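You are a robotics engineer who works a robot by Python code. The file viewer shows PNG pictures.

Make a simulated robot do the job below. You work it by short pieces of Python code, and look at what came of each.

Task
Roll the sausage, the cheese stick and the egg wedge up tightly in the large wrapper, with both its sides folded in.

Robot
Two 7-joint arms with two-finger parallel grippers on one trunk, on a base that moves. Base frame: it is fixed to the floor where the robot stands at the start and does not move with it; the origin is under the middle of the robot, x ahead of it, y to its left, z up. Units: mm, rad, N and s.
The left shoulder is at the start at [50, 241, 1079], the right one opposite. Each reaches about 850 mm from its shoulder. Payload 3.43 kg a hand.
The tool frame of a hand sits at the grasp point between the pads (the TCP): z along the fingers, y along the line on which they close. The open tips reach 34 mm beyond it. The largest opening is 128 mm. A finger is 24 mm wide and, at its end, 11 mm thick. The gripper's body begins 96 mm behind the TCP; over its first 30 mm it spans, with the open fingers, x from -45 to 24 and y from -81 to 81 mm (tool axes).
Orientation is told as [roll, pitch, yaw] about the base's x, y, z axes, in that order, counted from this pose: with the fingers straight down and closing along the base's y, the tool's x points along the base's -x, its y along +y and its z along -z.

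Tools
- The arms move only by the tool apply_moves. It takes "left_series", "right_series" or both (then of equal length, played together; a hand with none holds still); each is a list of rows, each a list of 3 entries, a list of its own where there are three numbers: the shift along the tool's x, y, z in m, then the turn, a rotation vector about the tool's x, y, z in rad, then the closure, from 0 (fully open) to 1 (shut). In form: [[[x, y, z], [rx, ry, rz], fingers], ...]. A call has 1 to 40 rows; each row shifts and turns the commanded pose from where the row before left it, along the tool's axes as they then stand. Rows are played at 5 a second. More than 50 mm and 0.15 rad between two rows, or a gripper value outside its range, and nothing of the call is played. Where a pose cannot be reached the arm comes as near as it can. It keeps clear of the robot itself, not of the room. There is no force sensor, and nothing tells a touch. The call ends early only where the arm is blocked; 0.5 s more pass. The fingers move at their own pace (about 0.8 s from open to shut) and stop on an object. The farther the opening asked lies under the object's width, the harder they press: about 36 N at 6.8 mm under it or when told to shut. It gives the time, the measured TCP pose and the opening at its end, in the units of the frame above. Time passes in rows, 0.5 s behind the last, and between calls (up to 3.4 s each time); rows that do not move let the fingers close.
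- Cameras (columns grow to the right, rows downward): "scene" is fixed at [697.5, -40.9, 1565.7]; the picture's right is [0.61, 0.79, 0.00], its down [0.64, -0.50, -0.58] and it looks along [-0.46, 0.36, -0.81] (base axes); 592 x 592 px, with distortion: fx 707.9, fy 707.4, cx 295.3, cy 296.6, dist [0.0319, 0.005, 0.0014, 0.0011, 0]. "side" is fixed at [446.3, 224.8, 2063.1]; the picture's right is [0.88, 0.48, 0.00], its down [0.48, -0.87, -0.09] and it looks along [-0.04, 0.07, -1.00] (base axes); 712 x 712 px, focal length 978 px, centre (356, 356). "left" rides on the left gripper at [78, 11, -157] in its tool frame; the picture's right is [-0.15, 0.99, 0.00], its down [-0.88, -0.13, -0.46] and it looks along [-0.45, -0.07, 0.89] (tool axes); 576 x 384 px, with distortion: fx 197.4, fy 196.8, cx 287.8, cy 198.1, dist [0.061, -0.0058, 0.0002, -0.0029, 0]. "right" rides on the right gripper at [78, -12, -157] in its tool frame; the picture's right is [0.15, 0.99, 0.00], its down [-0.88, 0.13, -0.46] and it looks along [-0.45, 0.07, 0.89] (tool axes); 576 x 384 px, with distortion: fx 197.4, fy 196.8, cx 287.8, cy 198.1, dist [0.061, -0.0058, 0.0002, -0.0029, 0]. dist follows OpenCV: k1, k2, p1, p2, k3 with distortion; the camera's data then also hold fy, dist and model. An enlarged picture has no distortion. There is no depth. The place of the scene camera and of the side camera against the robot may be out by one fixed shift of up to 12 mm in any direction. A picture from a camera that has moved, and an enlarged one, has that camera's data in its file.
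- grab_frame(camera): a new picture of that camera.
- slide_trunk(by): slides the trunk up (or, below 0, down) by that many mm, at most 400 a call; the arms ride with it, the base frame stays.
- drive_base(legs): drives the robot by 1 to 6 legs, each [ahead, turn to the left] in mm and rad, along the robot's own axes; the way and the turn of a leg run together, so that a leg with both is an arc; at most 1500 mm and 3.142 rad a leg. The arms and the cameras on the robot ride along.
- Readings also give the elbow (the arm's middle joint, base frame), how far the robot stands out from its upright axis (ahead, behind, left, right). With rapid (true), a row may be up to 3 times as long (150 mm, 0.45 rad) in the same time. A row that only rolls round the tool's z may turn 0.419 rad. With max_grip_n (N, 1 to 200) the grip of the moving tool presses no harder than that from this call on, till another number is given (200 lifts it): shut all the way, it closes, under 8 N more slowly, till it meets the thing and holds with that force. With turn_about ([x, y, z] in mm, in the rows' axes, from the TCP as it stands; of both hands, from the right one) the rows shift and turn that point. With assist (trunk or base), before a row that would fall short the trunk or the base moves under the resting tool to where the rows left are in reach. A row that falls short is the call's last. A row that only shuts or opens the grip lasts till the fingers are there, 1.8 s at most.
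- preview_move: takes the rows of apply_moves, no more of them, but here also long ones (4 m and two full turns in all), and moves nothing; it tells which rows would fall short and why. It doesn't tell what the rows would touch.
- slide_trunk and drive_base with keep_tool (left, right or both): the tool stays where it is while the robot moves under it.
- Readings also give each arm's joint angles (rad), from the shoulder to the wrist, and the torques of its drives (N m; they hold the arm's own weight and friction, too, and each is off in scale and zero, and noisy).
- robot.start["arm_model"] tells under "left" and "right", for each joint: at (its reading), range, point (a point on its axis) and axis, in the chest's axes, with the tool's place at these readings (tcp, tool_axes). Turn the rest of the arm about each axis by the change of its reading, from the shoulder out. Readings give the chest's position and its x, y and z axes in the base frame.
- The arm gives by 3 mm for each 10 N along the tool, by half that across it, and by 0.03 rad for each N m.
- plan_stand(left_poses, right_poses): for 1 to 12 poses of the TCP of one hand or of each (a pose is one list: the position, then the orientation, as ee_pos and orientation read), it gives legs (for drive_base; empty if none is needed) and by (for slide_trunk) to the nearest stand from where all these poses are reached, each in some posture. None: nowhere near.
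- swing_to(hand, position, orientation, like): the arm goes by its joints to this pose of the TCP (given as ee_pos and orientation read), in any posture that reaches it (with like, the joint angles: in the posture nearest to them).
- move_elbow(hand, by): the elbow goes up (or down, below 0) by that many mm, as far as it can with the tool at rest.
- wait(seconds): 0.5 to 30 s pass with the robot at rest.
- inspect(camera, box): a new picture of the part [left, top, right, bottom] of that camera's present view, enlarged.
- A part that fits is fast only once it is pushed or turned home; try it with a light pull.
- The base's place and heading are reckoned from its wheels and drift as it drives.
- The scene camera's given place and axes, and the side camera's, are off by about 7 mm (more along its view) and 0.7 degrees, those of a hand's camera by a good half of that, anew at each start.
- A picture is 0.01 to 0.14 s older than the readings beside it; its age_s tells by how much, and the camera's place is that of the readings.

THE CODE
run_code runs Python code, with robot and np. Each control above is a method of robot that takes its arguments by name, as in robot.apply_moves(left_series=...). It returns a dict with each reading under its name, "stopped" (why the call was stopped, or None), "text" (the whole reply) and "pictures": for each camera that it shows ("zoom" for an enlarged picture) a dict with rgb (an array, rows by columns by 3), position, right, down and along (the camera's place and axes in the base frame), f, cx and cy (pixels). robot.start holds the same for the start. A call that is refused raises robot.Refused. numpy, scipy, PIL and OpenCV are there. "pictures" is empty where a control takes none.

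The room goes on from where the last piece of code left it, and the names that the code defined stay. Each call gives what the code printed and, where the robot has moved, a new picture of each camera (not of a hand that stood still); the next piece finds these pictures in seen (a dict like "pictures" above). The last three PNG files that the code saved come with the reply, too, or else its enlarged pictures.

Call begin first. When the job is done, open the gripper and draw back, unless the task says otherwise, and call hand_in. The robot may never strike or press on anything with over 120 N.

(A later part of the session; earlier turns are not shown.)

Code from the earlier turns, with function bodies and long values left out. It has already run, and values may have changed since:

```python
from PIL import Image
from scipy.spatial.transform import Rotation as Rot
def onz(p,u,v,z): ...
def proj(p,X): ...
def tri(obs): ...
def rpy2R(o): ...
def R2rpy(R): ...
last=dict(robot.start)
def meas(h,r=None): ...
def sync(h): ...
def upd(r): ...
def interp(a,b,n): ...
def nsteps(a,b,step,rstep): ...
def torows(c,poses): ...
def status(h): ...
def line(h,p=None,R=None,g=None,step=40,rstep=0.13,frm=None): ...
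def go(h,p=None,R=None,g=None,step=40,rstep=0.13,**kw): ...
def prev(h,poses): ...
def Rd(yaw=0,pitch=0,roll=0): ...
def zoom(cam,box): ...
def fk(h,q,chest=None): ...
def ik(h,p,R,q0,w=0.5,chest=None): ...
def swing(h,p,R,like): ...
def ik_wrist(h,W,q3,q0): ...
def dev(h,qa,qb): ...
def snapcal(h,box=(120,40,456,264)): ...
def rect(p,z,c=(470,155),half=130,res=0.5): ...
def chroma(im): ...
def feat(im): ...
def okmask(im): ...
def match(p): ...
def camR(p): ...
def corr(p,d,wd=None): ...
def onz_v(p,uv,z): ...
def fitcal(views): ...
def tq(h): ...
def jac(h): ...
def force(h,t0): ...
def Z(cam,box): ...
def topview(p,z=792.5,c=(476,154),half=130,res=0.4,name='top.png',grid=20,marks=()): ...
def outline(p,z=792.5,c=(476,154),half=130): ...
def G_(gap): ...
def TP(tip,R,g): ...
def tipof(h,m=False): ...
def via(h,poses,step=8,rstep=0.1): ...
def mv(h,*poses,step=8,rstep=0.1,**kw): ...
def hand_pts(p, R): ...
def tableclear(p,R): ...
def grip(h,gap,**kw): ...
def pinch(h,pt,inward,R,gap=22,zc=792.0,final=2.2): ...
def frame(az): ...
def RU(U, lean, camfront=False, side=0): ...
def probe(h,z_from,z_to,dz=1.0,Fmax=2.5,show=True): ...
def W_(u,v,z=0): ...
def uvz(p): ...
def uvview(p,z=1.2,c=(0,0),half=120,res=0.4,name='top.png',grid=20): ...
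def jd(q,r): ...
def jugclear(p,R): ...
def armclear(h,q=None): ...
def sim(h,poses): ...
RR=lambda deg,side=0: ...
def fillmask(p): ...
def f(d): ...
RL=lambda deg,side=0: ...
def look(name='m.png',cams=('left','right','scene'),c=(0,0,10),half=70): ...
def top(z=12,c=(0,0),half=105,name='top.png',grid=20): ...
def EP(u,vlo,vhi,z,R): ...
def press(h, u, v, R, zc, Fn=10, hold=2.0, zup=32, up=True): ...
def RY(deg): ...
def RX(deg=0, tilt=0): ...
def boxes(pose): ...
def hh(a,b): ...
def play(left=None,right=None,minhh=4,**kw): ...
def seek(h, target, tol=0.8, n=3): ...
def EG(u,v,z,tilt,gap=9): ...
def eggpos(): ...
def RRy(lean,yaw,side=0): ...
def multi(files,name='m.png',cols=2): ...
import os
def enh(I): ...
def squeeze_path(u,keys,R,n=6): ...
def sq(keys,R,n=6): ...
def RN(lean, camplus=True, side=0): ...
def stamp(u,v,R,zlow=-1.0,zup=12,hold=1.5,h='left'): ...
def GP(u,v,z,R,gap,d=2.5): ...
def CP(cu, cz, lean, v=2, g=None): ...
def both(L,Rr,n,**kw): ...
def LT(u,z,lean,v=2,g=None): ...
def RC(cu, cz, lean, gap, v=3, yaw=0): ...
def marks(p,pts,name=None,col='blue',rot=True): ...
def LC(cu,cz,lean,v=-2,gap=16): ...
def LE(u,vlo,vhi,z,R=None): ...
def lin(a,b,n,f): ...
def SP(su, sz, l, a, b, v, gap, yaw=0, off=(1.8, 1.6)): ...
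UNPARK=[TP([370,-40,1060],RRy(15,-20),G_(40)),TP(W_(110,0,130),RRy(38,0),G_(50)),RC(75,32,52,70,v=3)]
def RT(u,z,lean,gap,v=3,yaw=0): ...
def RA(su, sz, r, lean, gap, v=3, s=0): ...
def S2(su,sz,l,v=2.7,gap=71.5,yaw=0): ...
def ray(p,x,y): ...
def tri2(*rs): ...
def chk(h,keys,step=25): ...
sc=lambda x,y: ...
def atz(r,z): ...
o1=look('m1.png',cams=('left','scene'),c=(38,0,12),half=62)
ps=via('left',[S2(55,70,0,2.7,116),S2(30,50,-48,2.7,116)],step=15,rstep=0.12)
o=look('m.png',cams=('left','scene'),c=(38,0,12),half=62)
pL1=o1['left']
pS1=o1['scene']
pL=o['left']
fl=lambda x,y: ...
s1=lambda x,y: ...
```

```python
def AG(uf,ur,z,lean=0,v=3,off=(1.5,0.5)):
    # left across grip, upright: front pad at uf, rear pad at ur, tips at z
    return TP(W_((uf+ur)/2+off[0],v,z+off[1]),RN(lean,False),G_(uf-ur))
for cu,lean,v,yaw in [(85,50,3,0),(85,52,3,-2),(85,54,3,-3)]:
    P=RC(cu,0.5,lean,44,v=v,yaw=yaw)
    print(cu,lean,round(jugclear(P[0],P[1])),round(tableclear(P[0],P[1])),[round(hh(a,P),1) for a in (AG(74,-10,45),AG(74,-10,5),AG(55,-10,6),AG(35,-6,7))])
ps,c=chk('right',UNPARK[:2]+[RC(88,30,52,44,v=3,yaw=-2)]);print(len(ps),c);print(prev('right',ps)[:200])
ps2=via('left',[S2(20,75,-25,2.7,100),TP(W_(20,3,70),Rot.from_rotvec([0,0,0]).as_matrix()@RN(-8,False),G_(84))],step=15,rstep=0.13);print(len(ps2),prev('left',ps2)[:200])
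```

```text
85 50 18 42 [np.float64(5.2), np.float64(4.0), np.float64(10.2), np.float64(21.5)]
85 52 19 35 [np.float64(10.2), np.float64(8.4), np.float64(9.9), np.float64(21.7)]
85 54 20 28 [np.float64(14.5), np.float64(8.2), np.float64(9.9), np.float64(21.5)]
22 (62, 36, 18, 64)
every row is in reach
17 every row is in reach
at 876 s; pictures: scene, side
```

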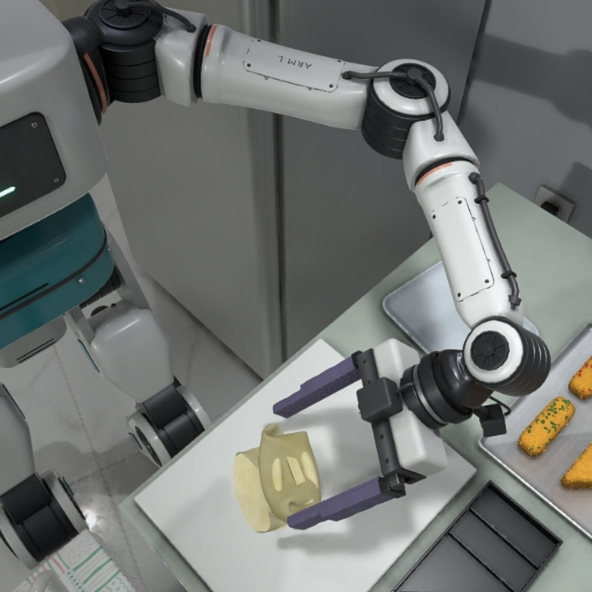

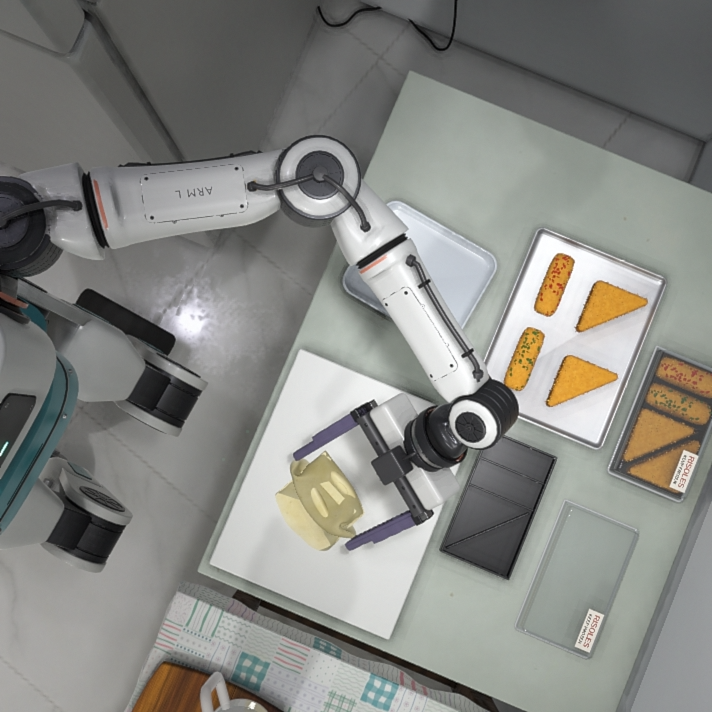

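```python
play(right=ps,quiet=True)
mv('right',RC(90,22,53,60,v=3,yaw=-3),step=8,quiet=True)
o=look('m.png',cams=('right',),c=(60,0,10),half=55);I=Image.open('m.png');I.resize((1152,768),Image.BICUBIC).save('m.png')
```

```text
at 882 s; pictures: scene, right, side, m.png
```

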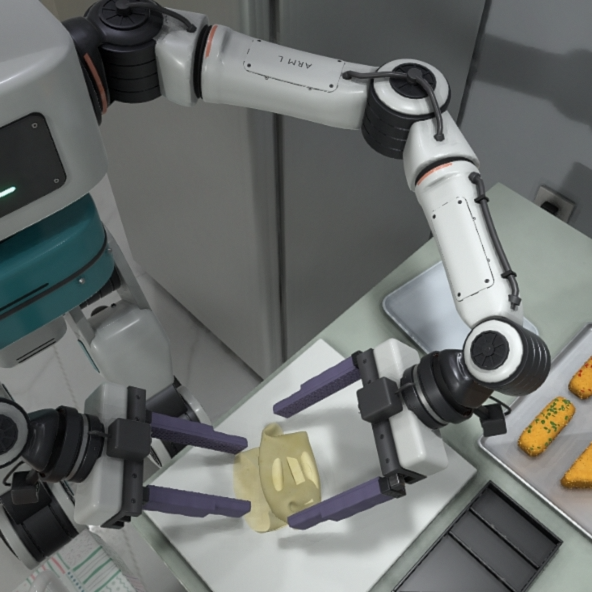

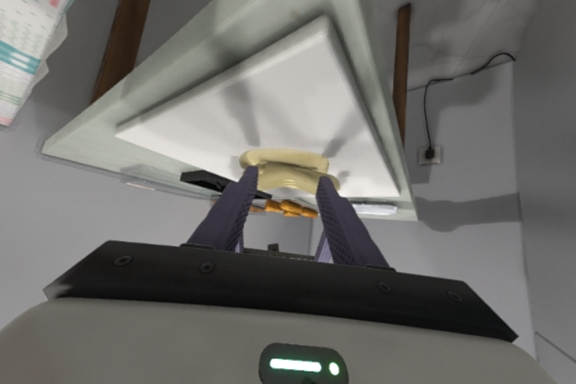

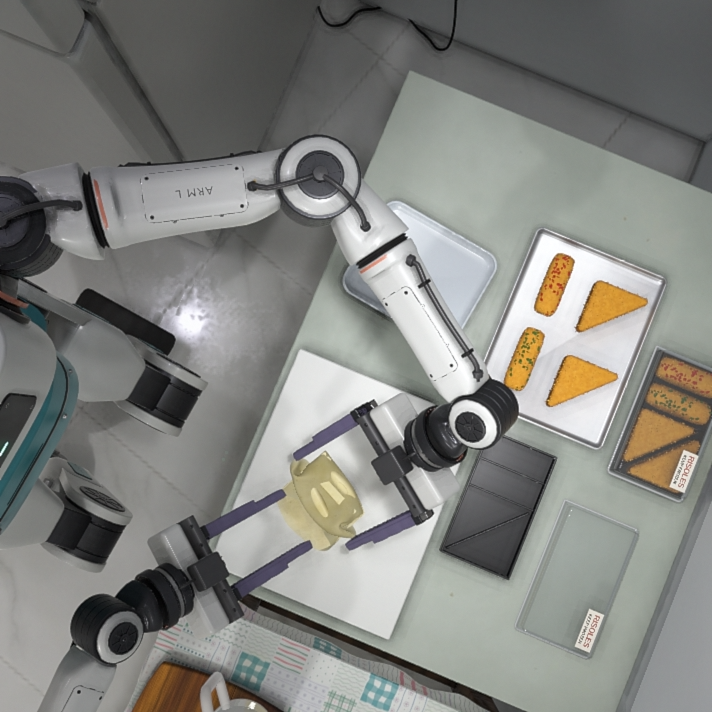

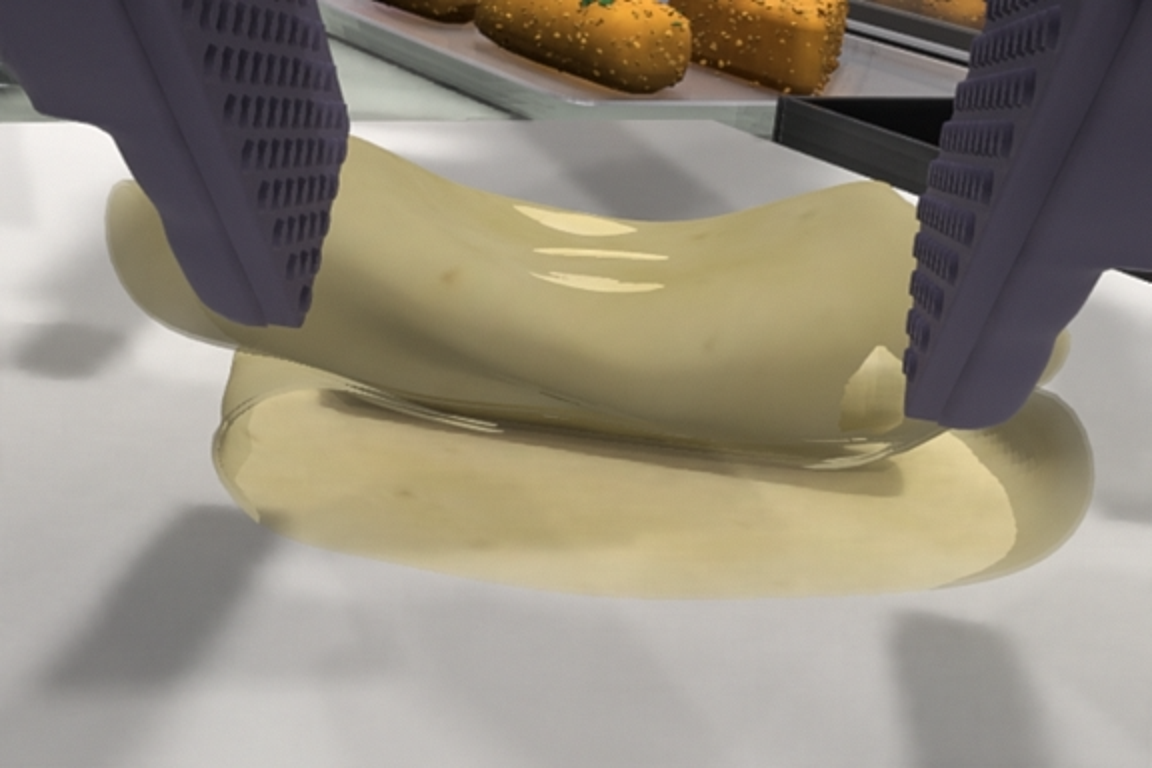

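```python
mv('right',RC(85,10,54,44,v=3,yaw=-3),step=6,quiet=True);t0=tq('right')
mv('right',RC(85,0.3,54,44,v=3,yaw=-3),step=2,quiet=True)
print('right',uvz(tipof('right',True)).round(1),uvz(tipof('right')).round(1),force('right',t0).round(1))
keys=[S2(5,70,-35,2.7,100),TP(W_(10,3,65),RN(-18,False),G_(84)),AG(74,-10,42)]
ps,c=chk('left',keys,step=15);print(len(ps),c[1:],prev('left',ps)[:200])
play(left=ps,quiet=True)
print('left',uvz(tipof('left',True)).round(1),uvz(tipof('left')).round(1),last['left_finger_gap'])
o=look('m.png',c=(35,0,15),half=65)
```

```text
right [80.1  2.5 11.5] [77.9  3.  10. ] [ 1.6  1.2 -5.9]
23 (13, 139, 102) every row is in reach
left [30.5  2.6 43.7] [33.5  3.  42.5] 88.8
at 890 s; pictures: scene, right, left, side, m.png
```

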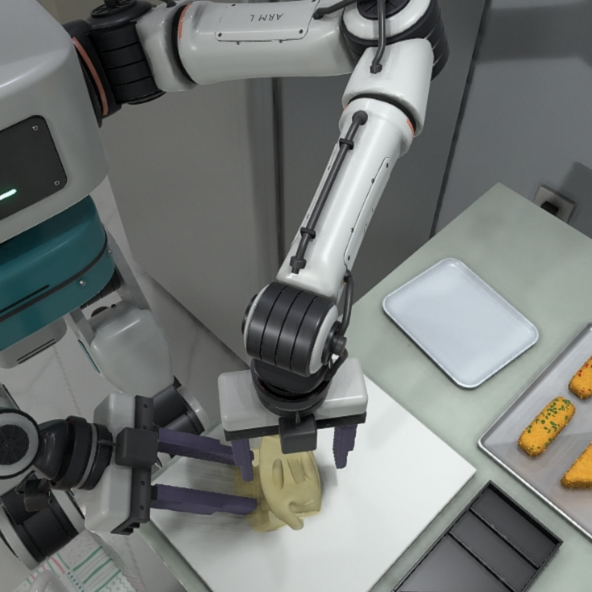

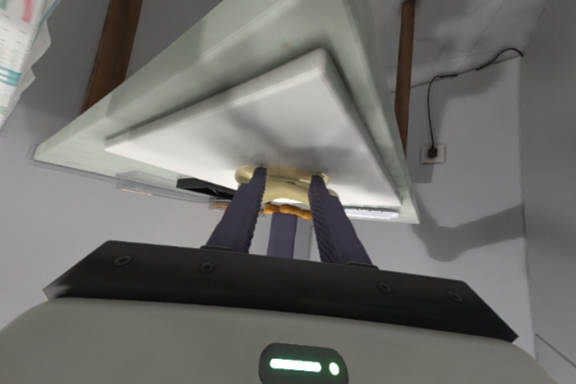

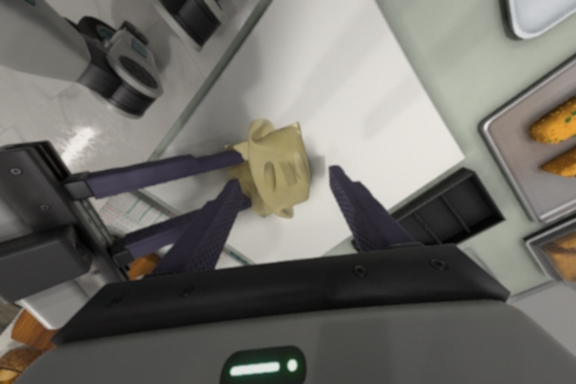

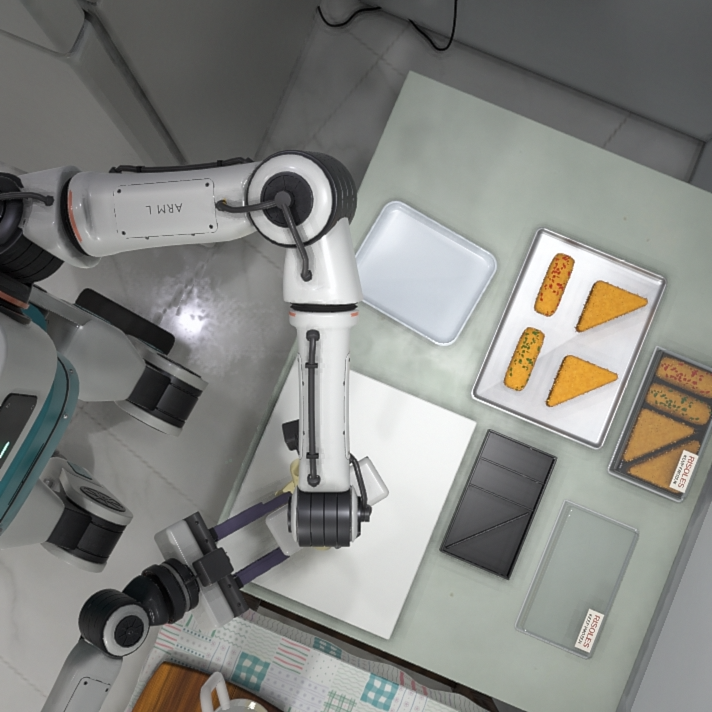

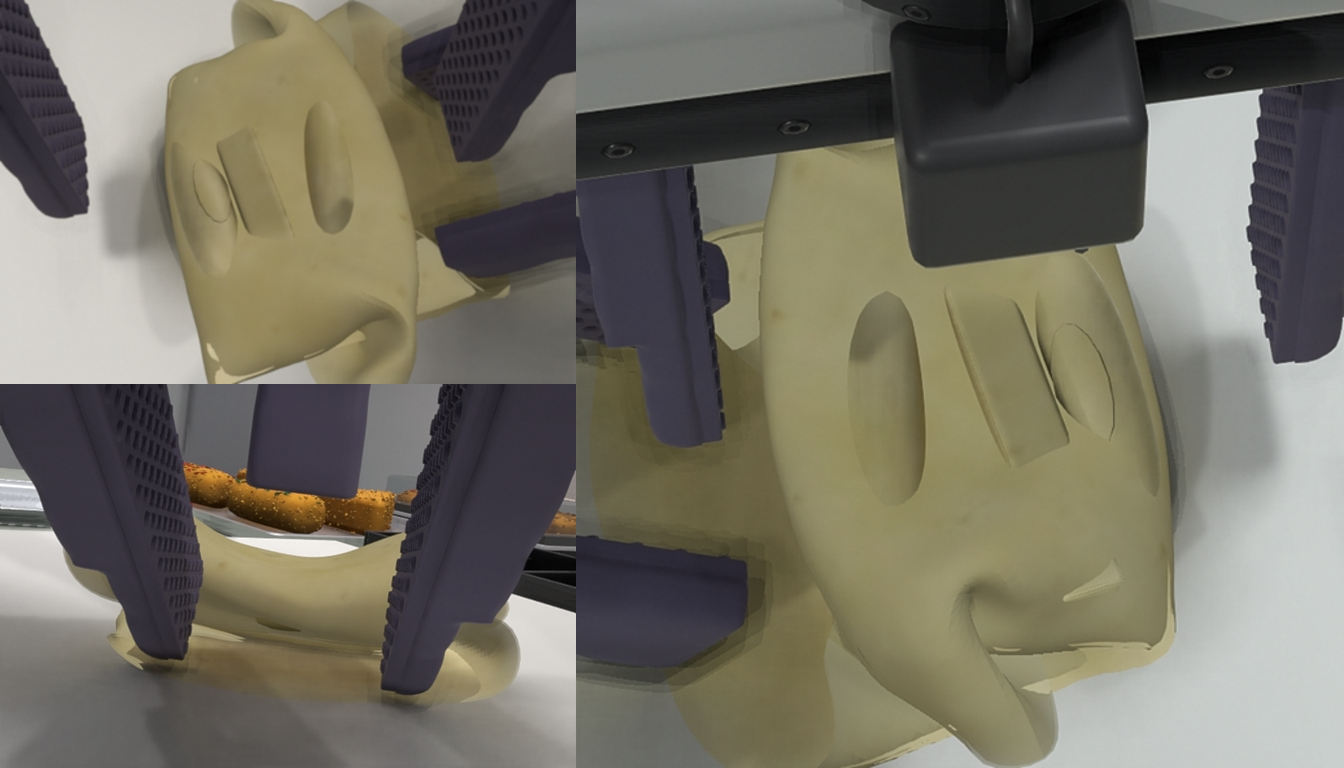

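```python
grip('left',84)
mv('left',AG(74,-10,12),step=6,quiet=True)
mv('left',AG(74,-10,4.5),step=2.5,quiet=True)
def rep():
    m=uvz(tipof('left',True));g=last['left_finger_gap'];print('left tip',m.round(1),'cmd',uvz(tipof('left')).round(1),'gap',g,'front',round(m[0]+g/2,1),'rear',round(m[0]-g/2,1))
rep()
play(left=lin((74,-10,4.5),(58,-10,4.8),10,AG),quiet=True);rep()
o=look('m.png',c=(30,0,15),half=62)
```

```text
left gap 85.7
left tip [30.2  1.5  5.6] cmd [33.5  3.   5. ] gap 83.6 front 72.0 rear -11.6
left tip [24.1  0.8  4.6] cmd [25.5  3.   5.3] gap 68.6 front 58.4 rear -10.2
at 896 s; pictures: scene, left, side, m.png
```

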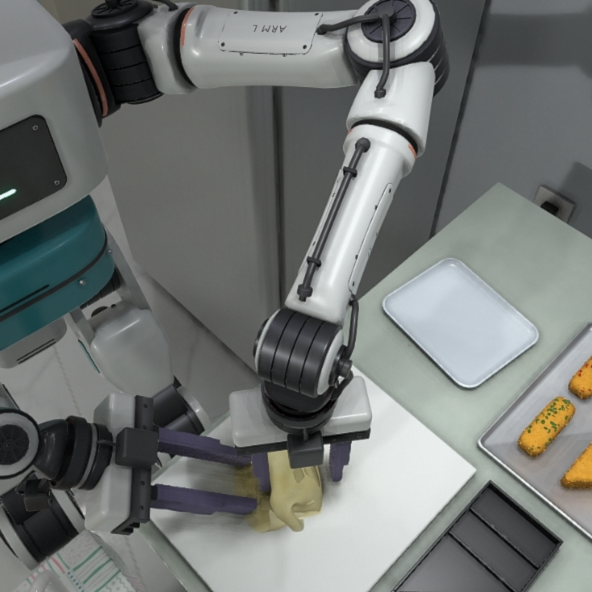

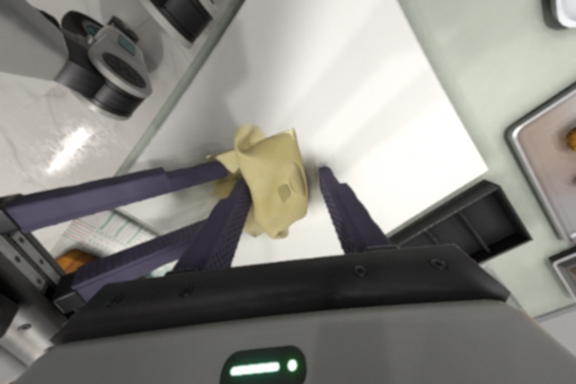

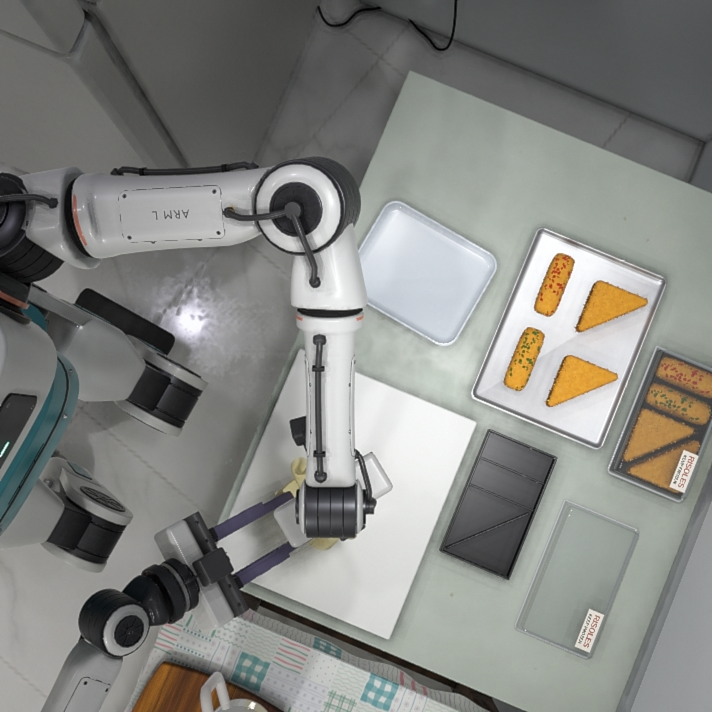

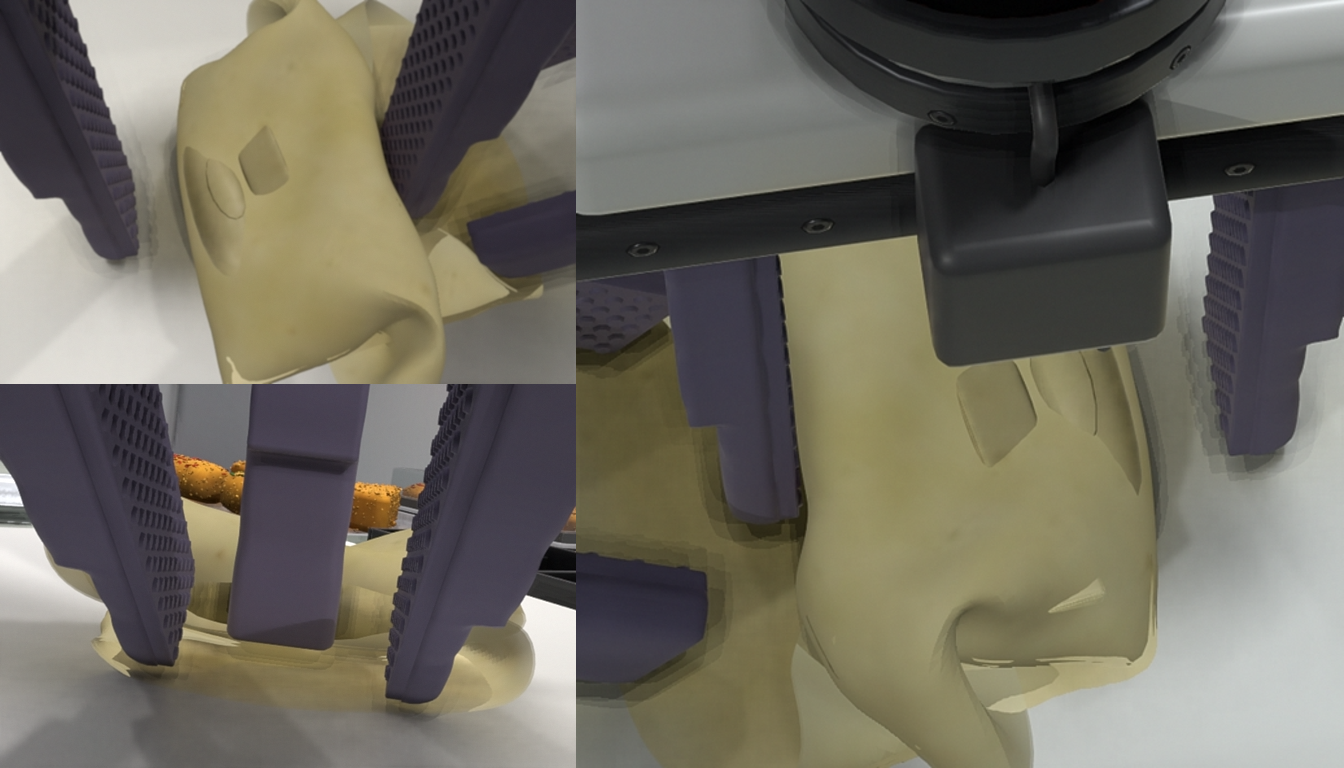

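```python
play(left=lin((58,-10,4.8),(45,-9,6.5),10,AG),quiet=True);rep()
print('right',uvz(tipof('right',True)).round(1),force('right',t0).round(1))
o=look('m.png',c=(22,0,15),half=62)
```

```text
left tip [16.5  1.6  7.2] cmd [19.5  3.   7. ] gap 53.9 front 43.4 rear -10.5
right [79.7  2.8 11.7] [-0.7 -1.  -4.4]
at 899 s; pictures: scene, left, side, m.png
```

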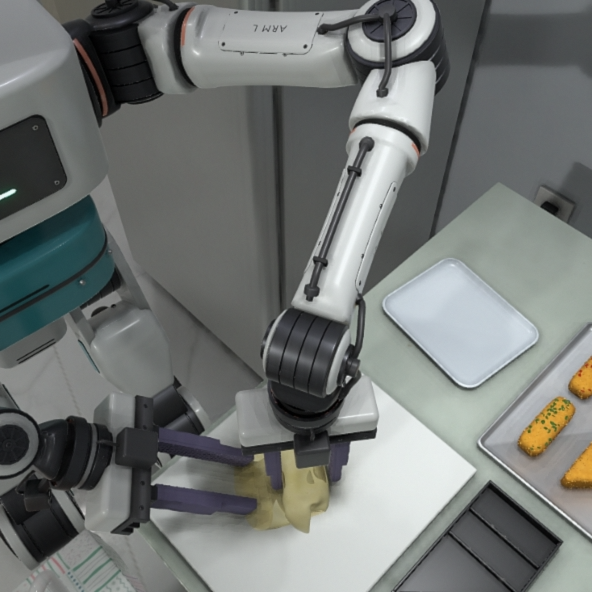

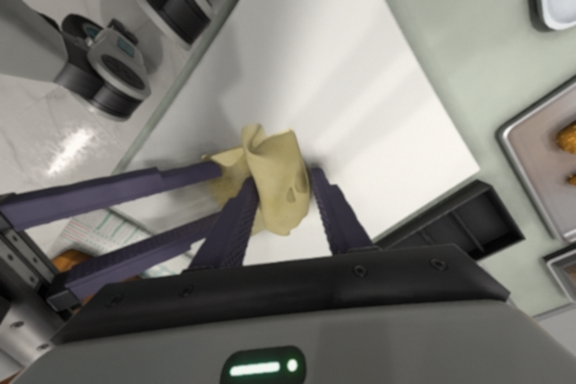

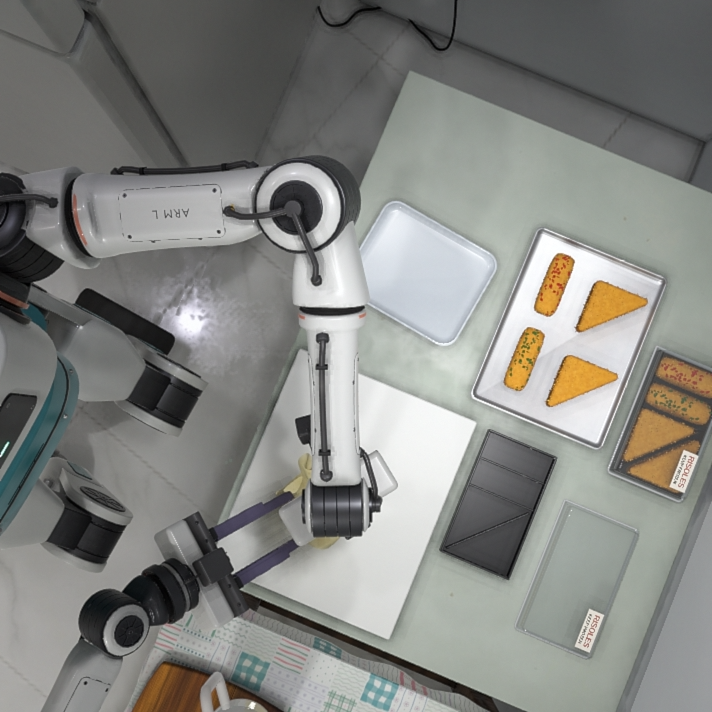

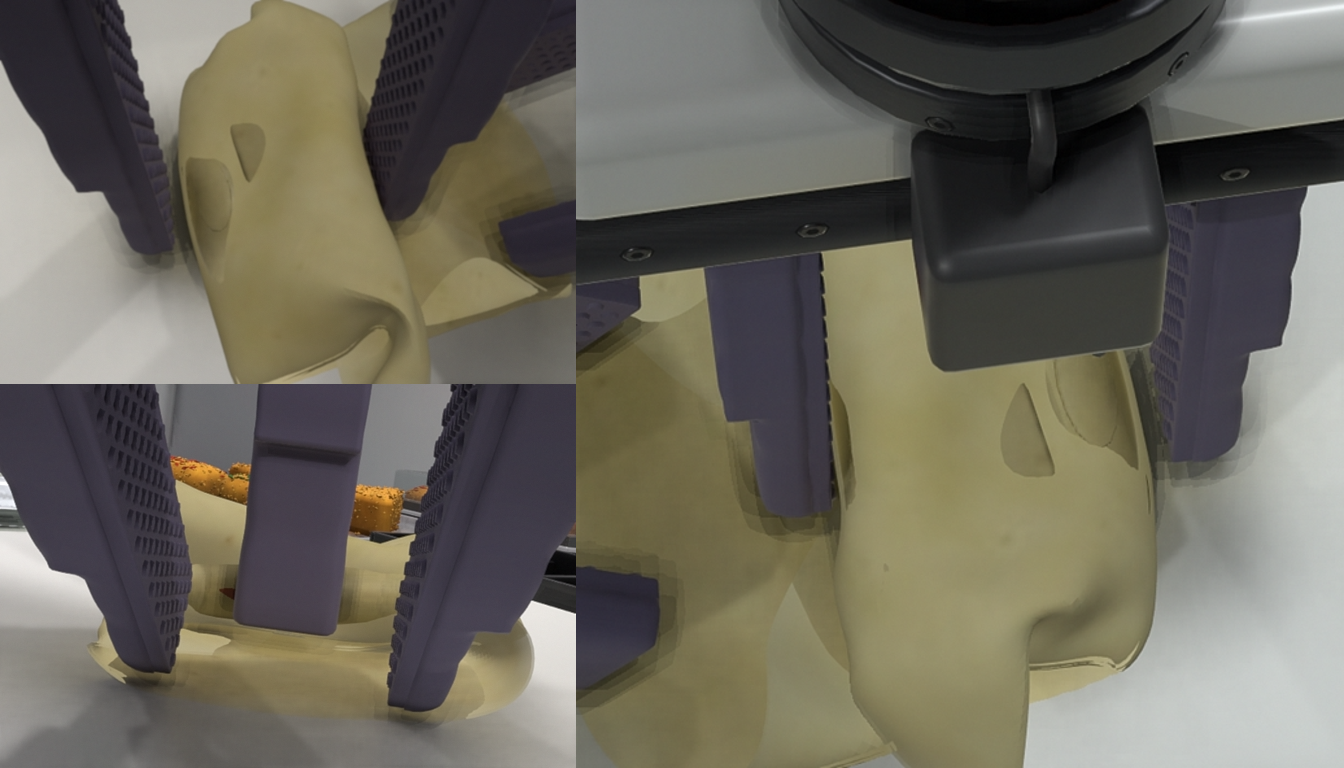

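```python
tl0=tq('left')
play(left=lin((45,-9,6.5),(37,-7,7.0),7,AG),quiet=True);rep()
upd(robot.wait(seconds=1));rep()
print('right',uvz(tipof('right',True)).round(1),force('right',t0).round(1),'leftF',force('left',tl0).round(1))
o=look('m.png',c=(16,0,15),half=62)
```

```text
left tip [14.6  1.9  8.8] cmd [16.5  3.   7.5] gap 41.5 front 35.4 rear -6.1
left tip [14.1  2.7  8.3] cmd [16.5  3.   7.5] gap 41.5 front 34.8 rear -6.7
right [79.8  2.7 11.7] [-0.1 -0.  -4.7] leftF [-0.6 -0.4 -0.8]
at 903 s; pictures: scene, left, side, m.png
```

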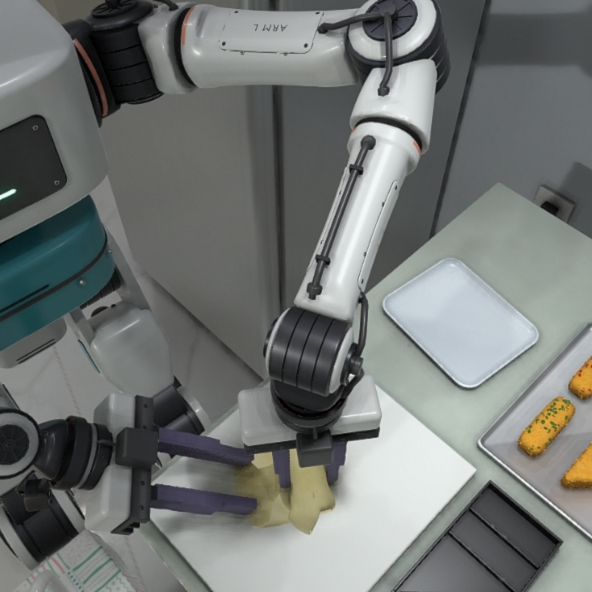

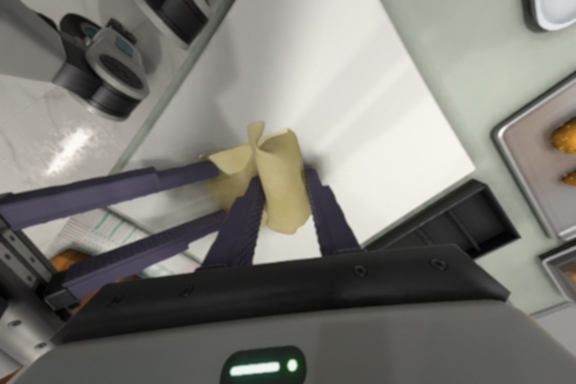

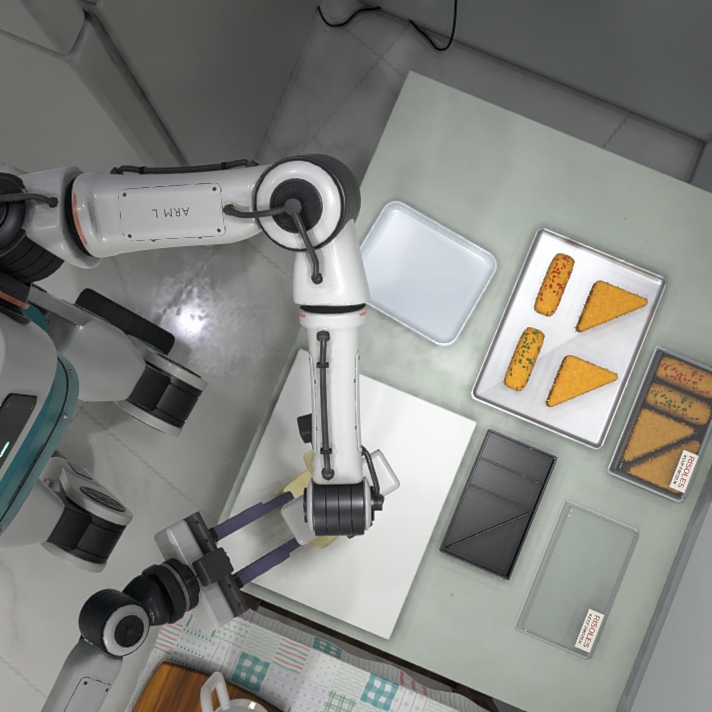

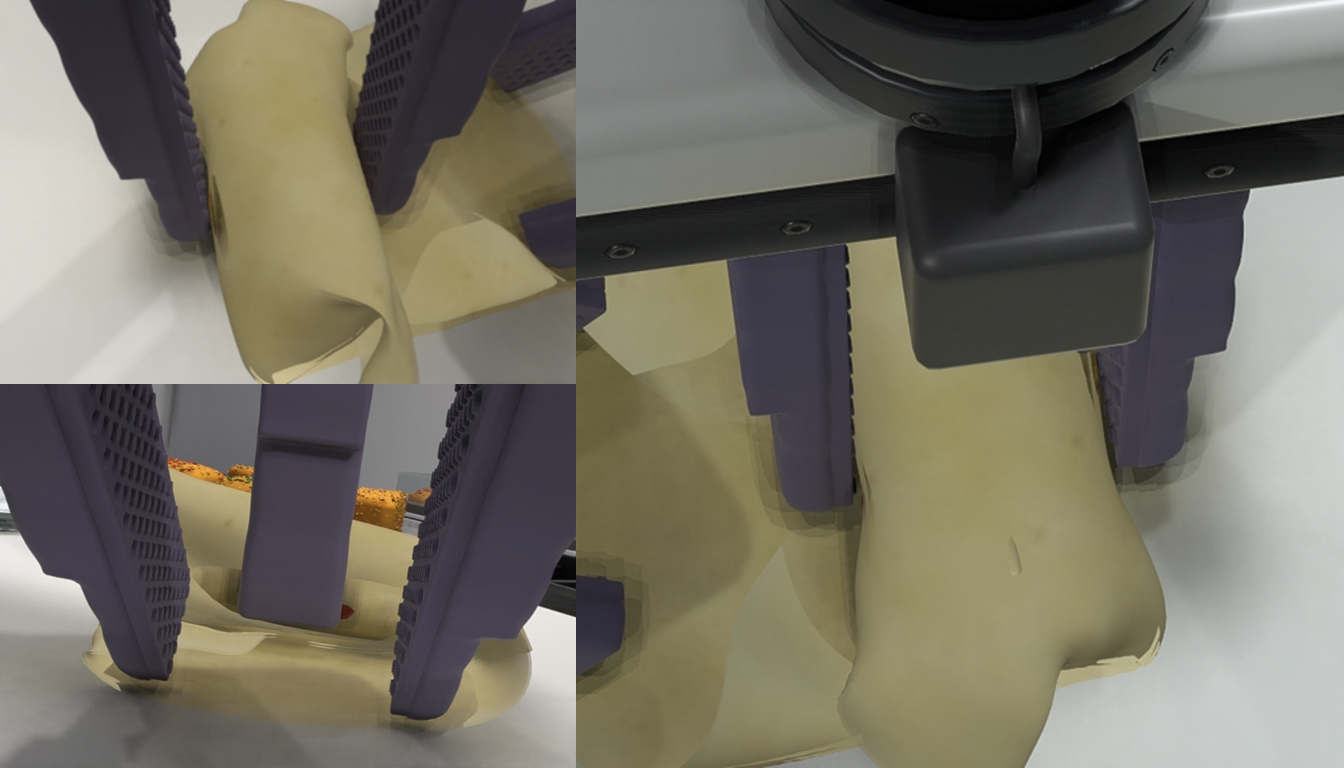

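```python
play(left=lin((37,-7,7.0),(30,-7,7.0),6,AG),quiet=True);rep()
upd(robot.wait(seconds=1));rep()
print('right',uvz(tipof('right',True)).round(1),force('right',t0).round(1),'leftF',force('left',tl0).round(1))
o=look('m.png',c=(13,0,15),half=66)
```

```text
left tip [10.8  2.1  9.1] cmd [13.   3.   7.5] gap 36.8 front 29.2 rear -7.6
left tip [10.7  2.   9.1] cmd [13.   3.   7.5] gap 36.8 front 29.1 rear -7.7
right [79.7  2.6 11.7] [-0.  -0.3 -4.7] leftF [-0.3 -0.2  0.2]
at 911 s; pictures: scene, left, side, m.png
```

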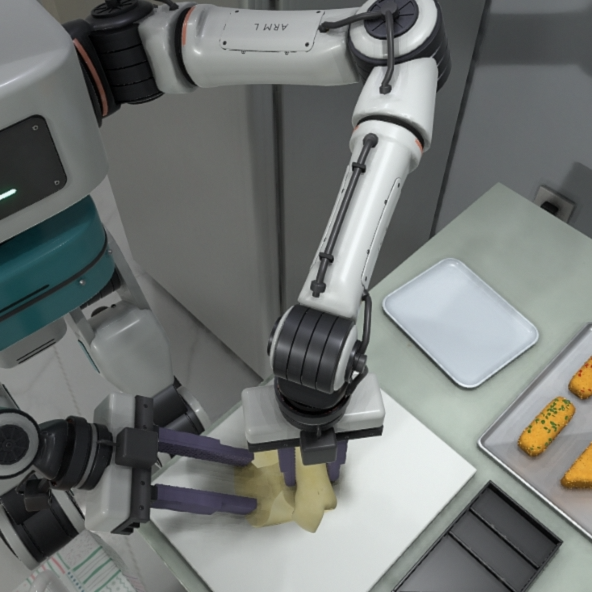

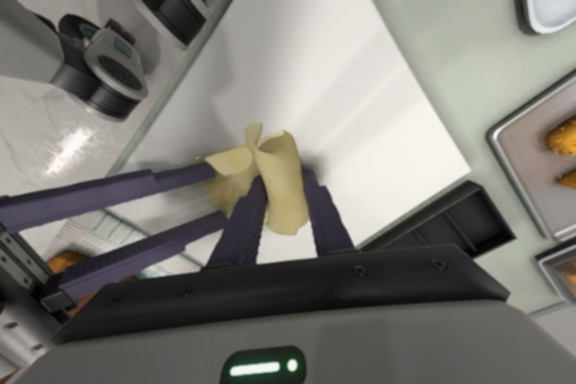

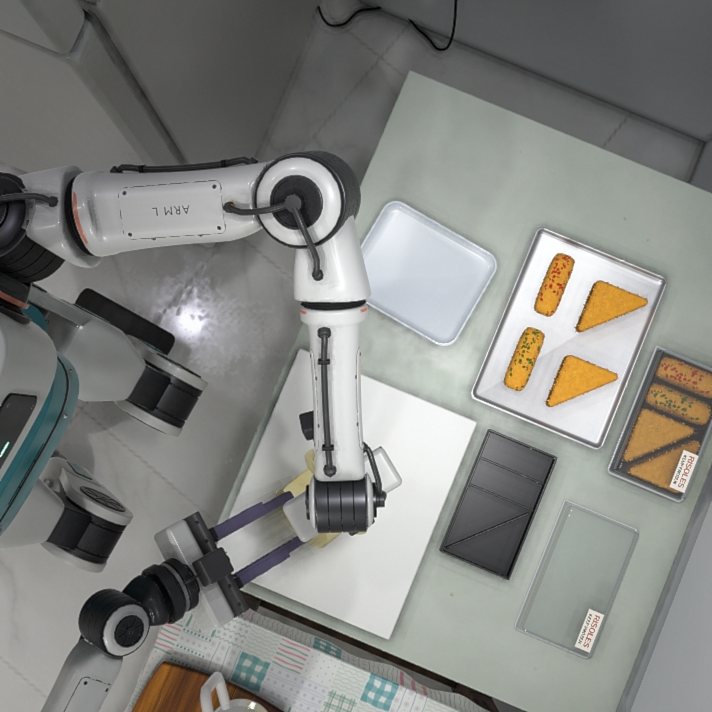

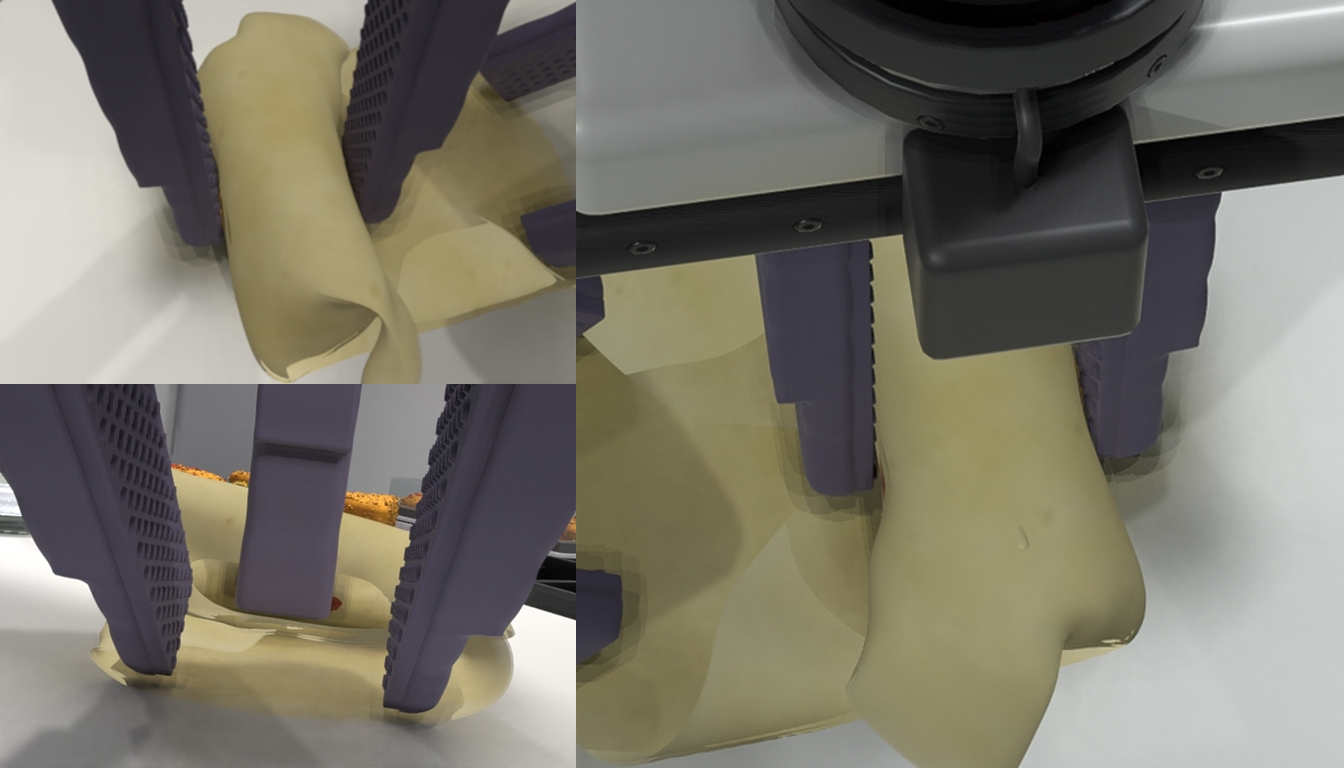

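```python
o=look('m.png',cams=('right',),c=(13,3,18),half=45);p=o['right']
marks(p,[(f'{z}',(11,v,z)) for v in (-18,22) for z in (10,20,25,30,35,40,45)]+[(f'f{z}',(29,v,z)) for v in (-24,) for z in (5,10,15,20)],name='r.png')
I=Image.open('r.png');I.resize((1152,768),Image.BICUBIC).save('r.png');os.remove('m.png')
o=look('m.png',cams=('left',),c=(13,-20,15),half=50);I=Image.open('m.png');I.resize((1152,768),Image.BICUBIC).save('m.png')
```

```text
at 911 s; pictures: r.png, m.png
```

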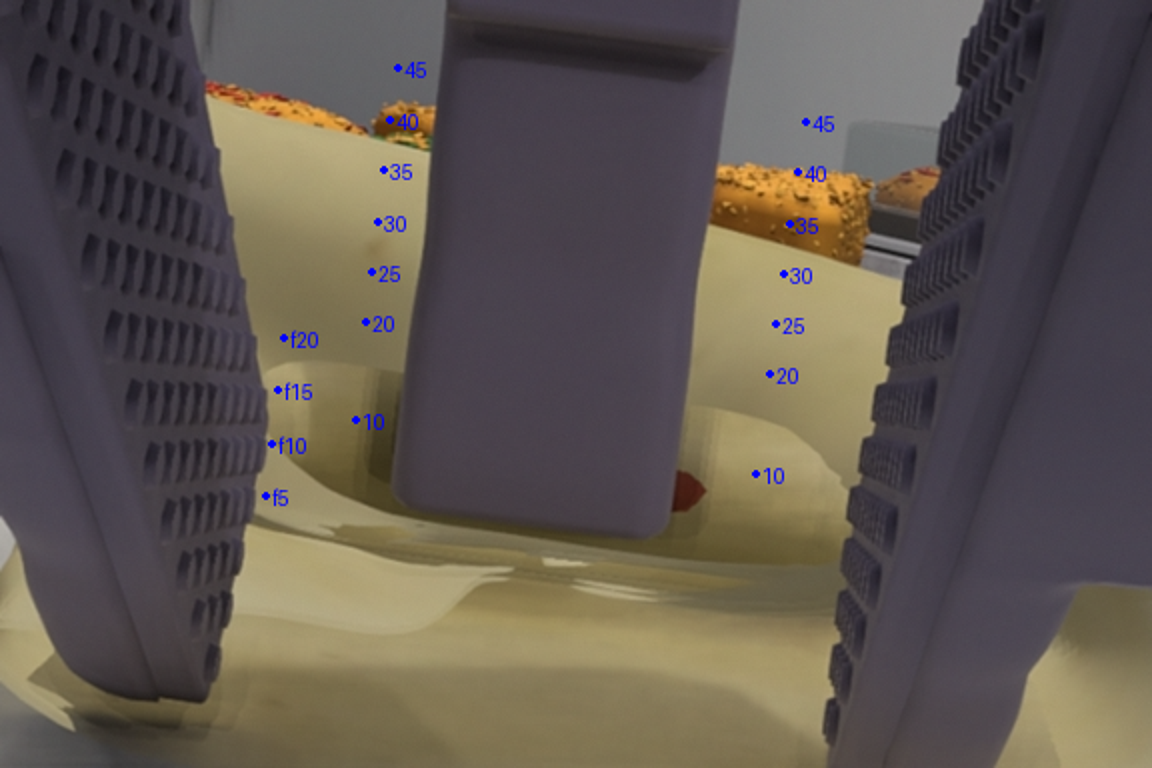

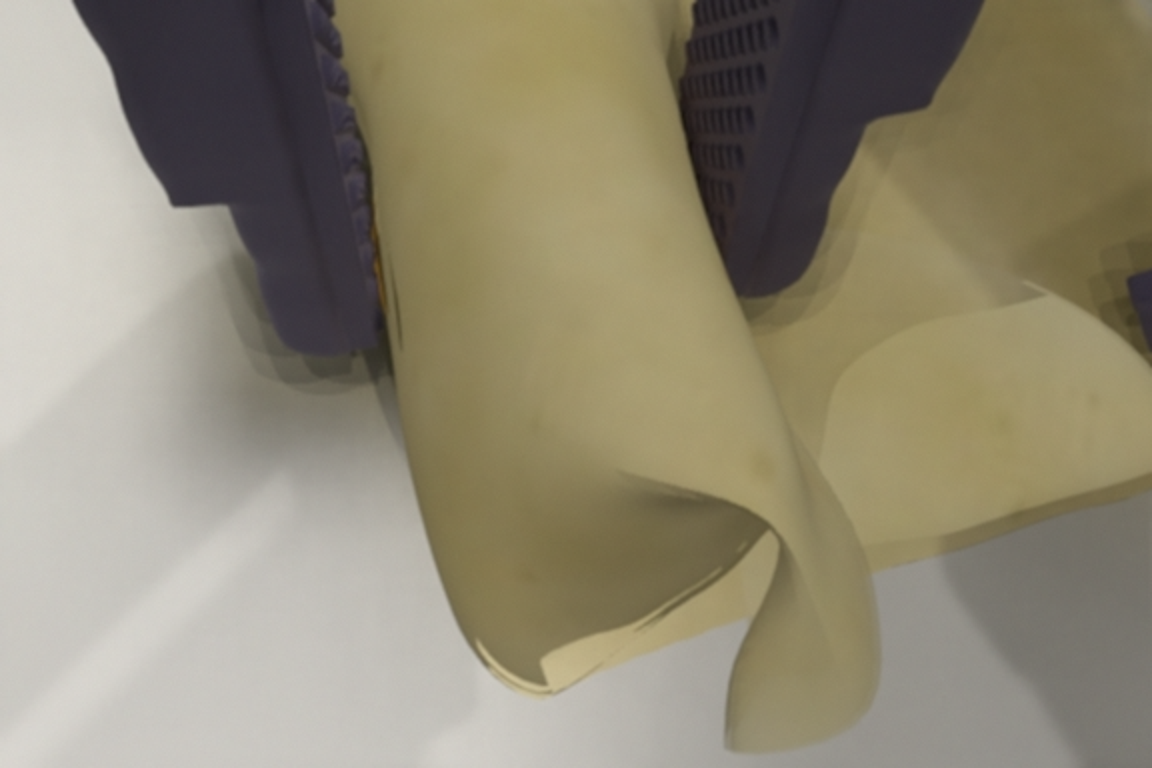

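```python
tl0=tq('left')
play(left=[AG(30,-11,7.0)]*2+[AG(28,-13,7.0)]*2+[AG(26.5,-14.5,7.0),AG(25,-16,7.0),AG(25,-16,7.0)],quiet=True);rep()
print('right',uvz(tipof('right',True)).round(1),force('right',t0).round(1),'leftF',force('left',tl0).round(1))
o=look('m.png',c=(8,0,15),half=66)
```

```text
left tip [3.2 1.8 9.2] cmd [6.  3.  7.5] gap 40.9 front 23.6 rear -17.3
right [79.7  2.6 11.7] [-0.1 -0.3 -4.8] leftF [-0.1  0.3  0.1]
at 913 s; pictures: scene, left, side, m.png
```

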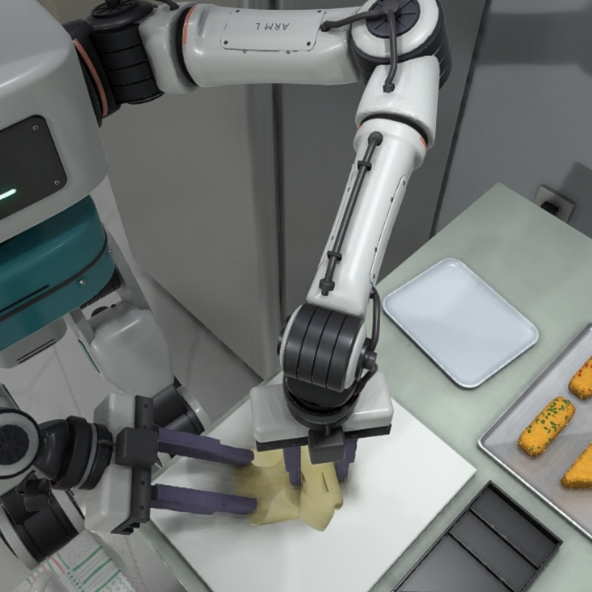

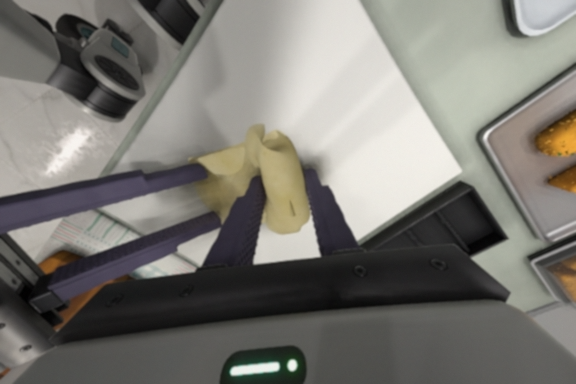

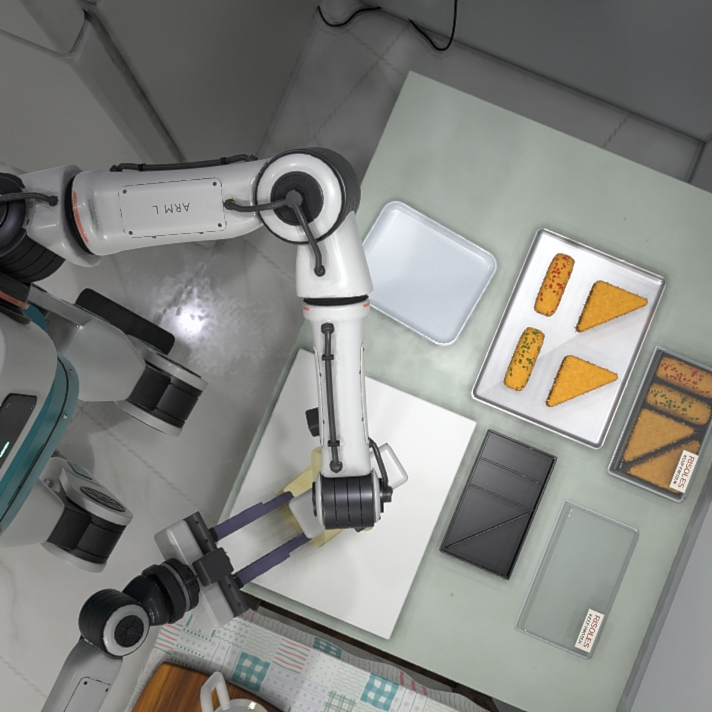

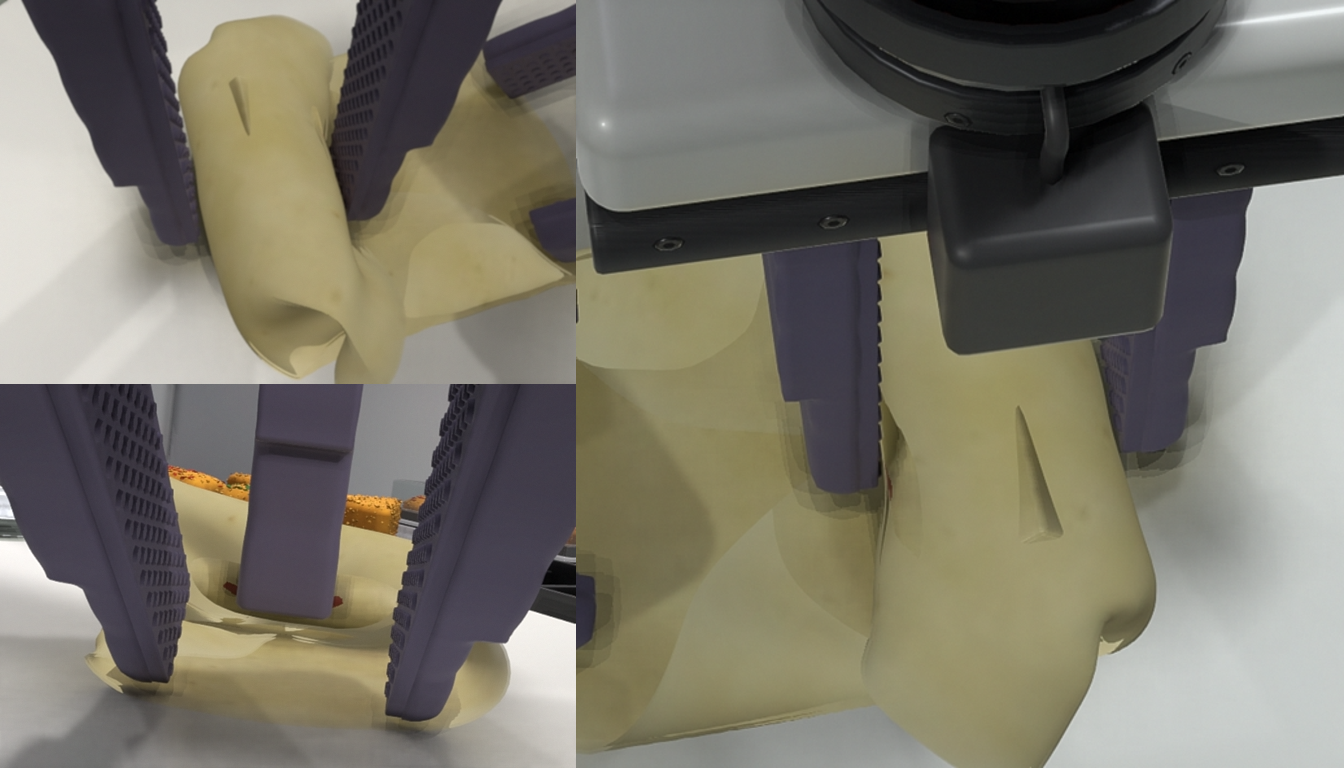

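```python
play(left=lin((25,-16,7.0),(20.5,-20.5,5.0),6,AG),quiet=True);rep()
print('right',uvz(tipof('right',True)).round(1),force('right',t0).round(1),'leftF',force('left',tl0).round(1))
o=look('m.png',c=(4,0,15),half=66)
o2=look('m2.png',cams=('right',),c=(8,3,18),half=42);p=o2['right']
marks(p,[(f'{z}',(2,v,z)) for v in (-18,22) for z in (25,30,35,40)]+[(f'f{z}',(20,v,z)) for v in (-22,24) for z in (5,10,15,20)],name='m2.png')
I=Image.open('m2.png');I.resize((1152,768),Image.BICUBIC).save('m2.png')
```

```text
left tip [0.1 1.  6.4] cmd [1.5 3.  5.5] gap 40.9 front 20.5 rear -20.4
right [79.7  2.6 11.7] [ 0.2  0.3 -5.1] leftF [ 1.2  1.4 -1.2]
at 914 s; pictures: scene, side, m.png, m2.png
```

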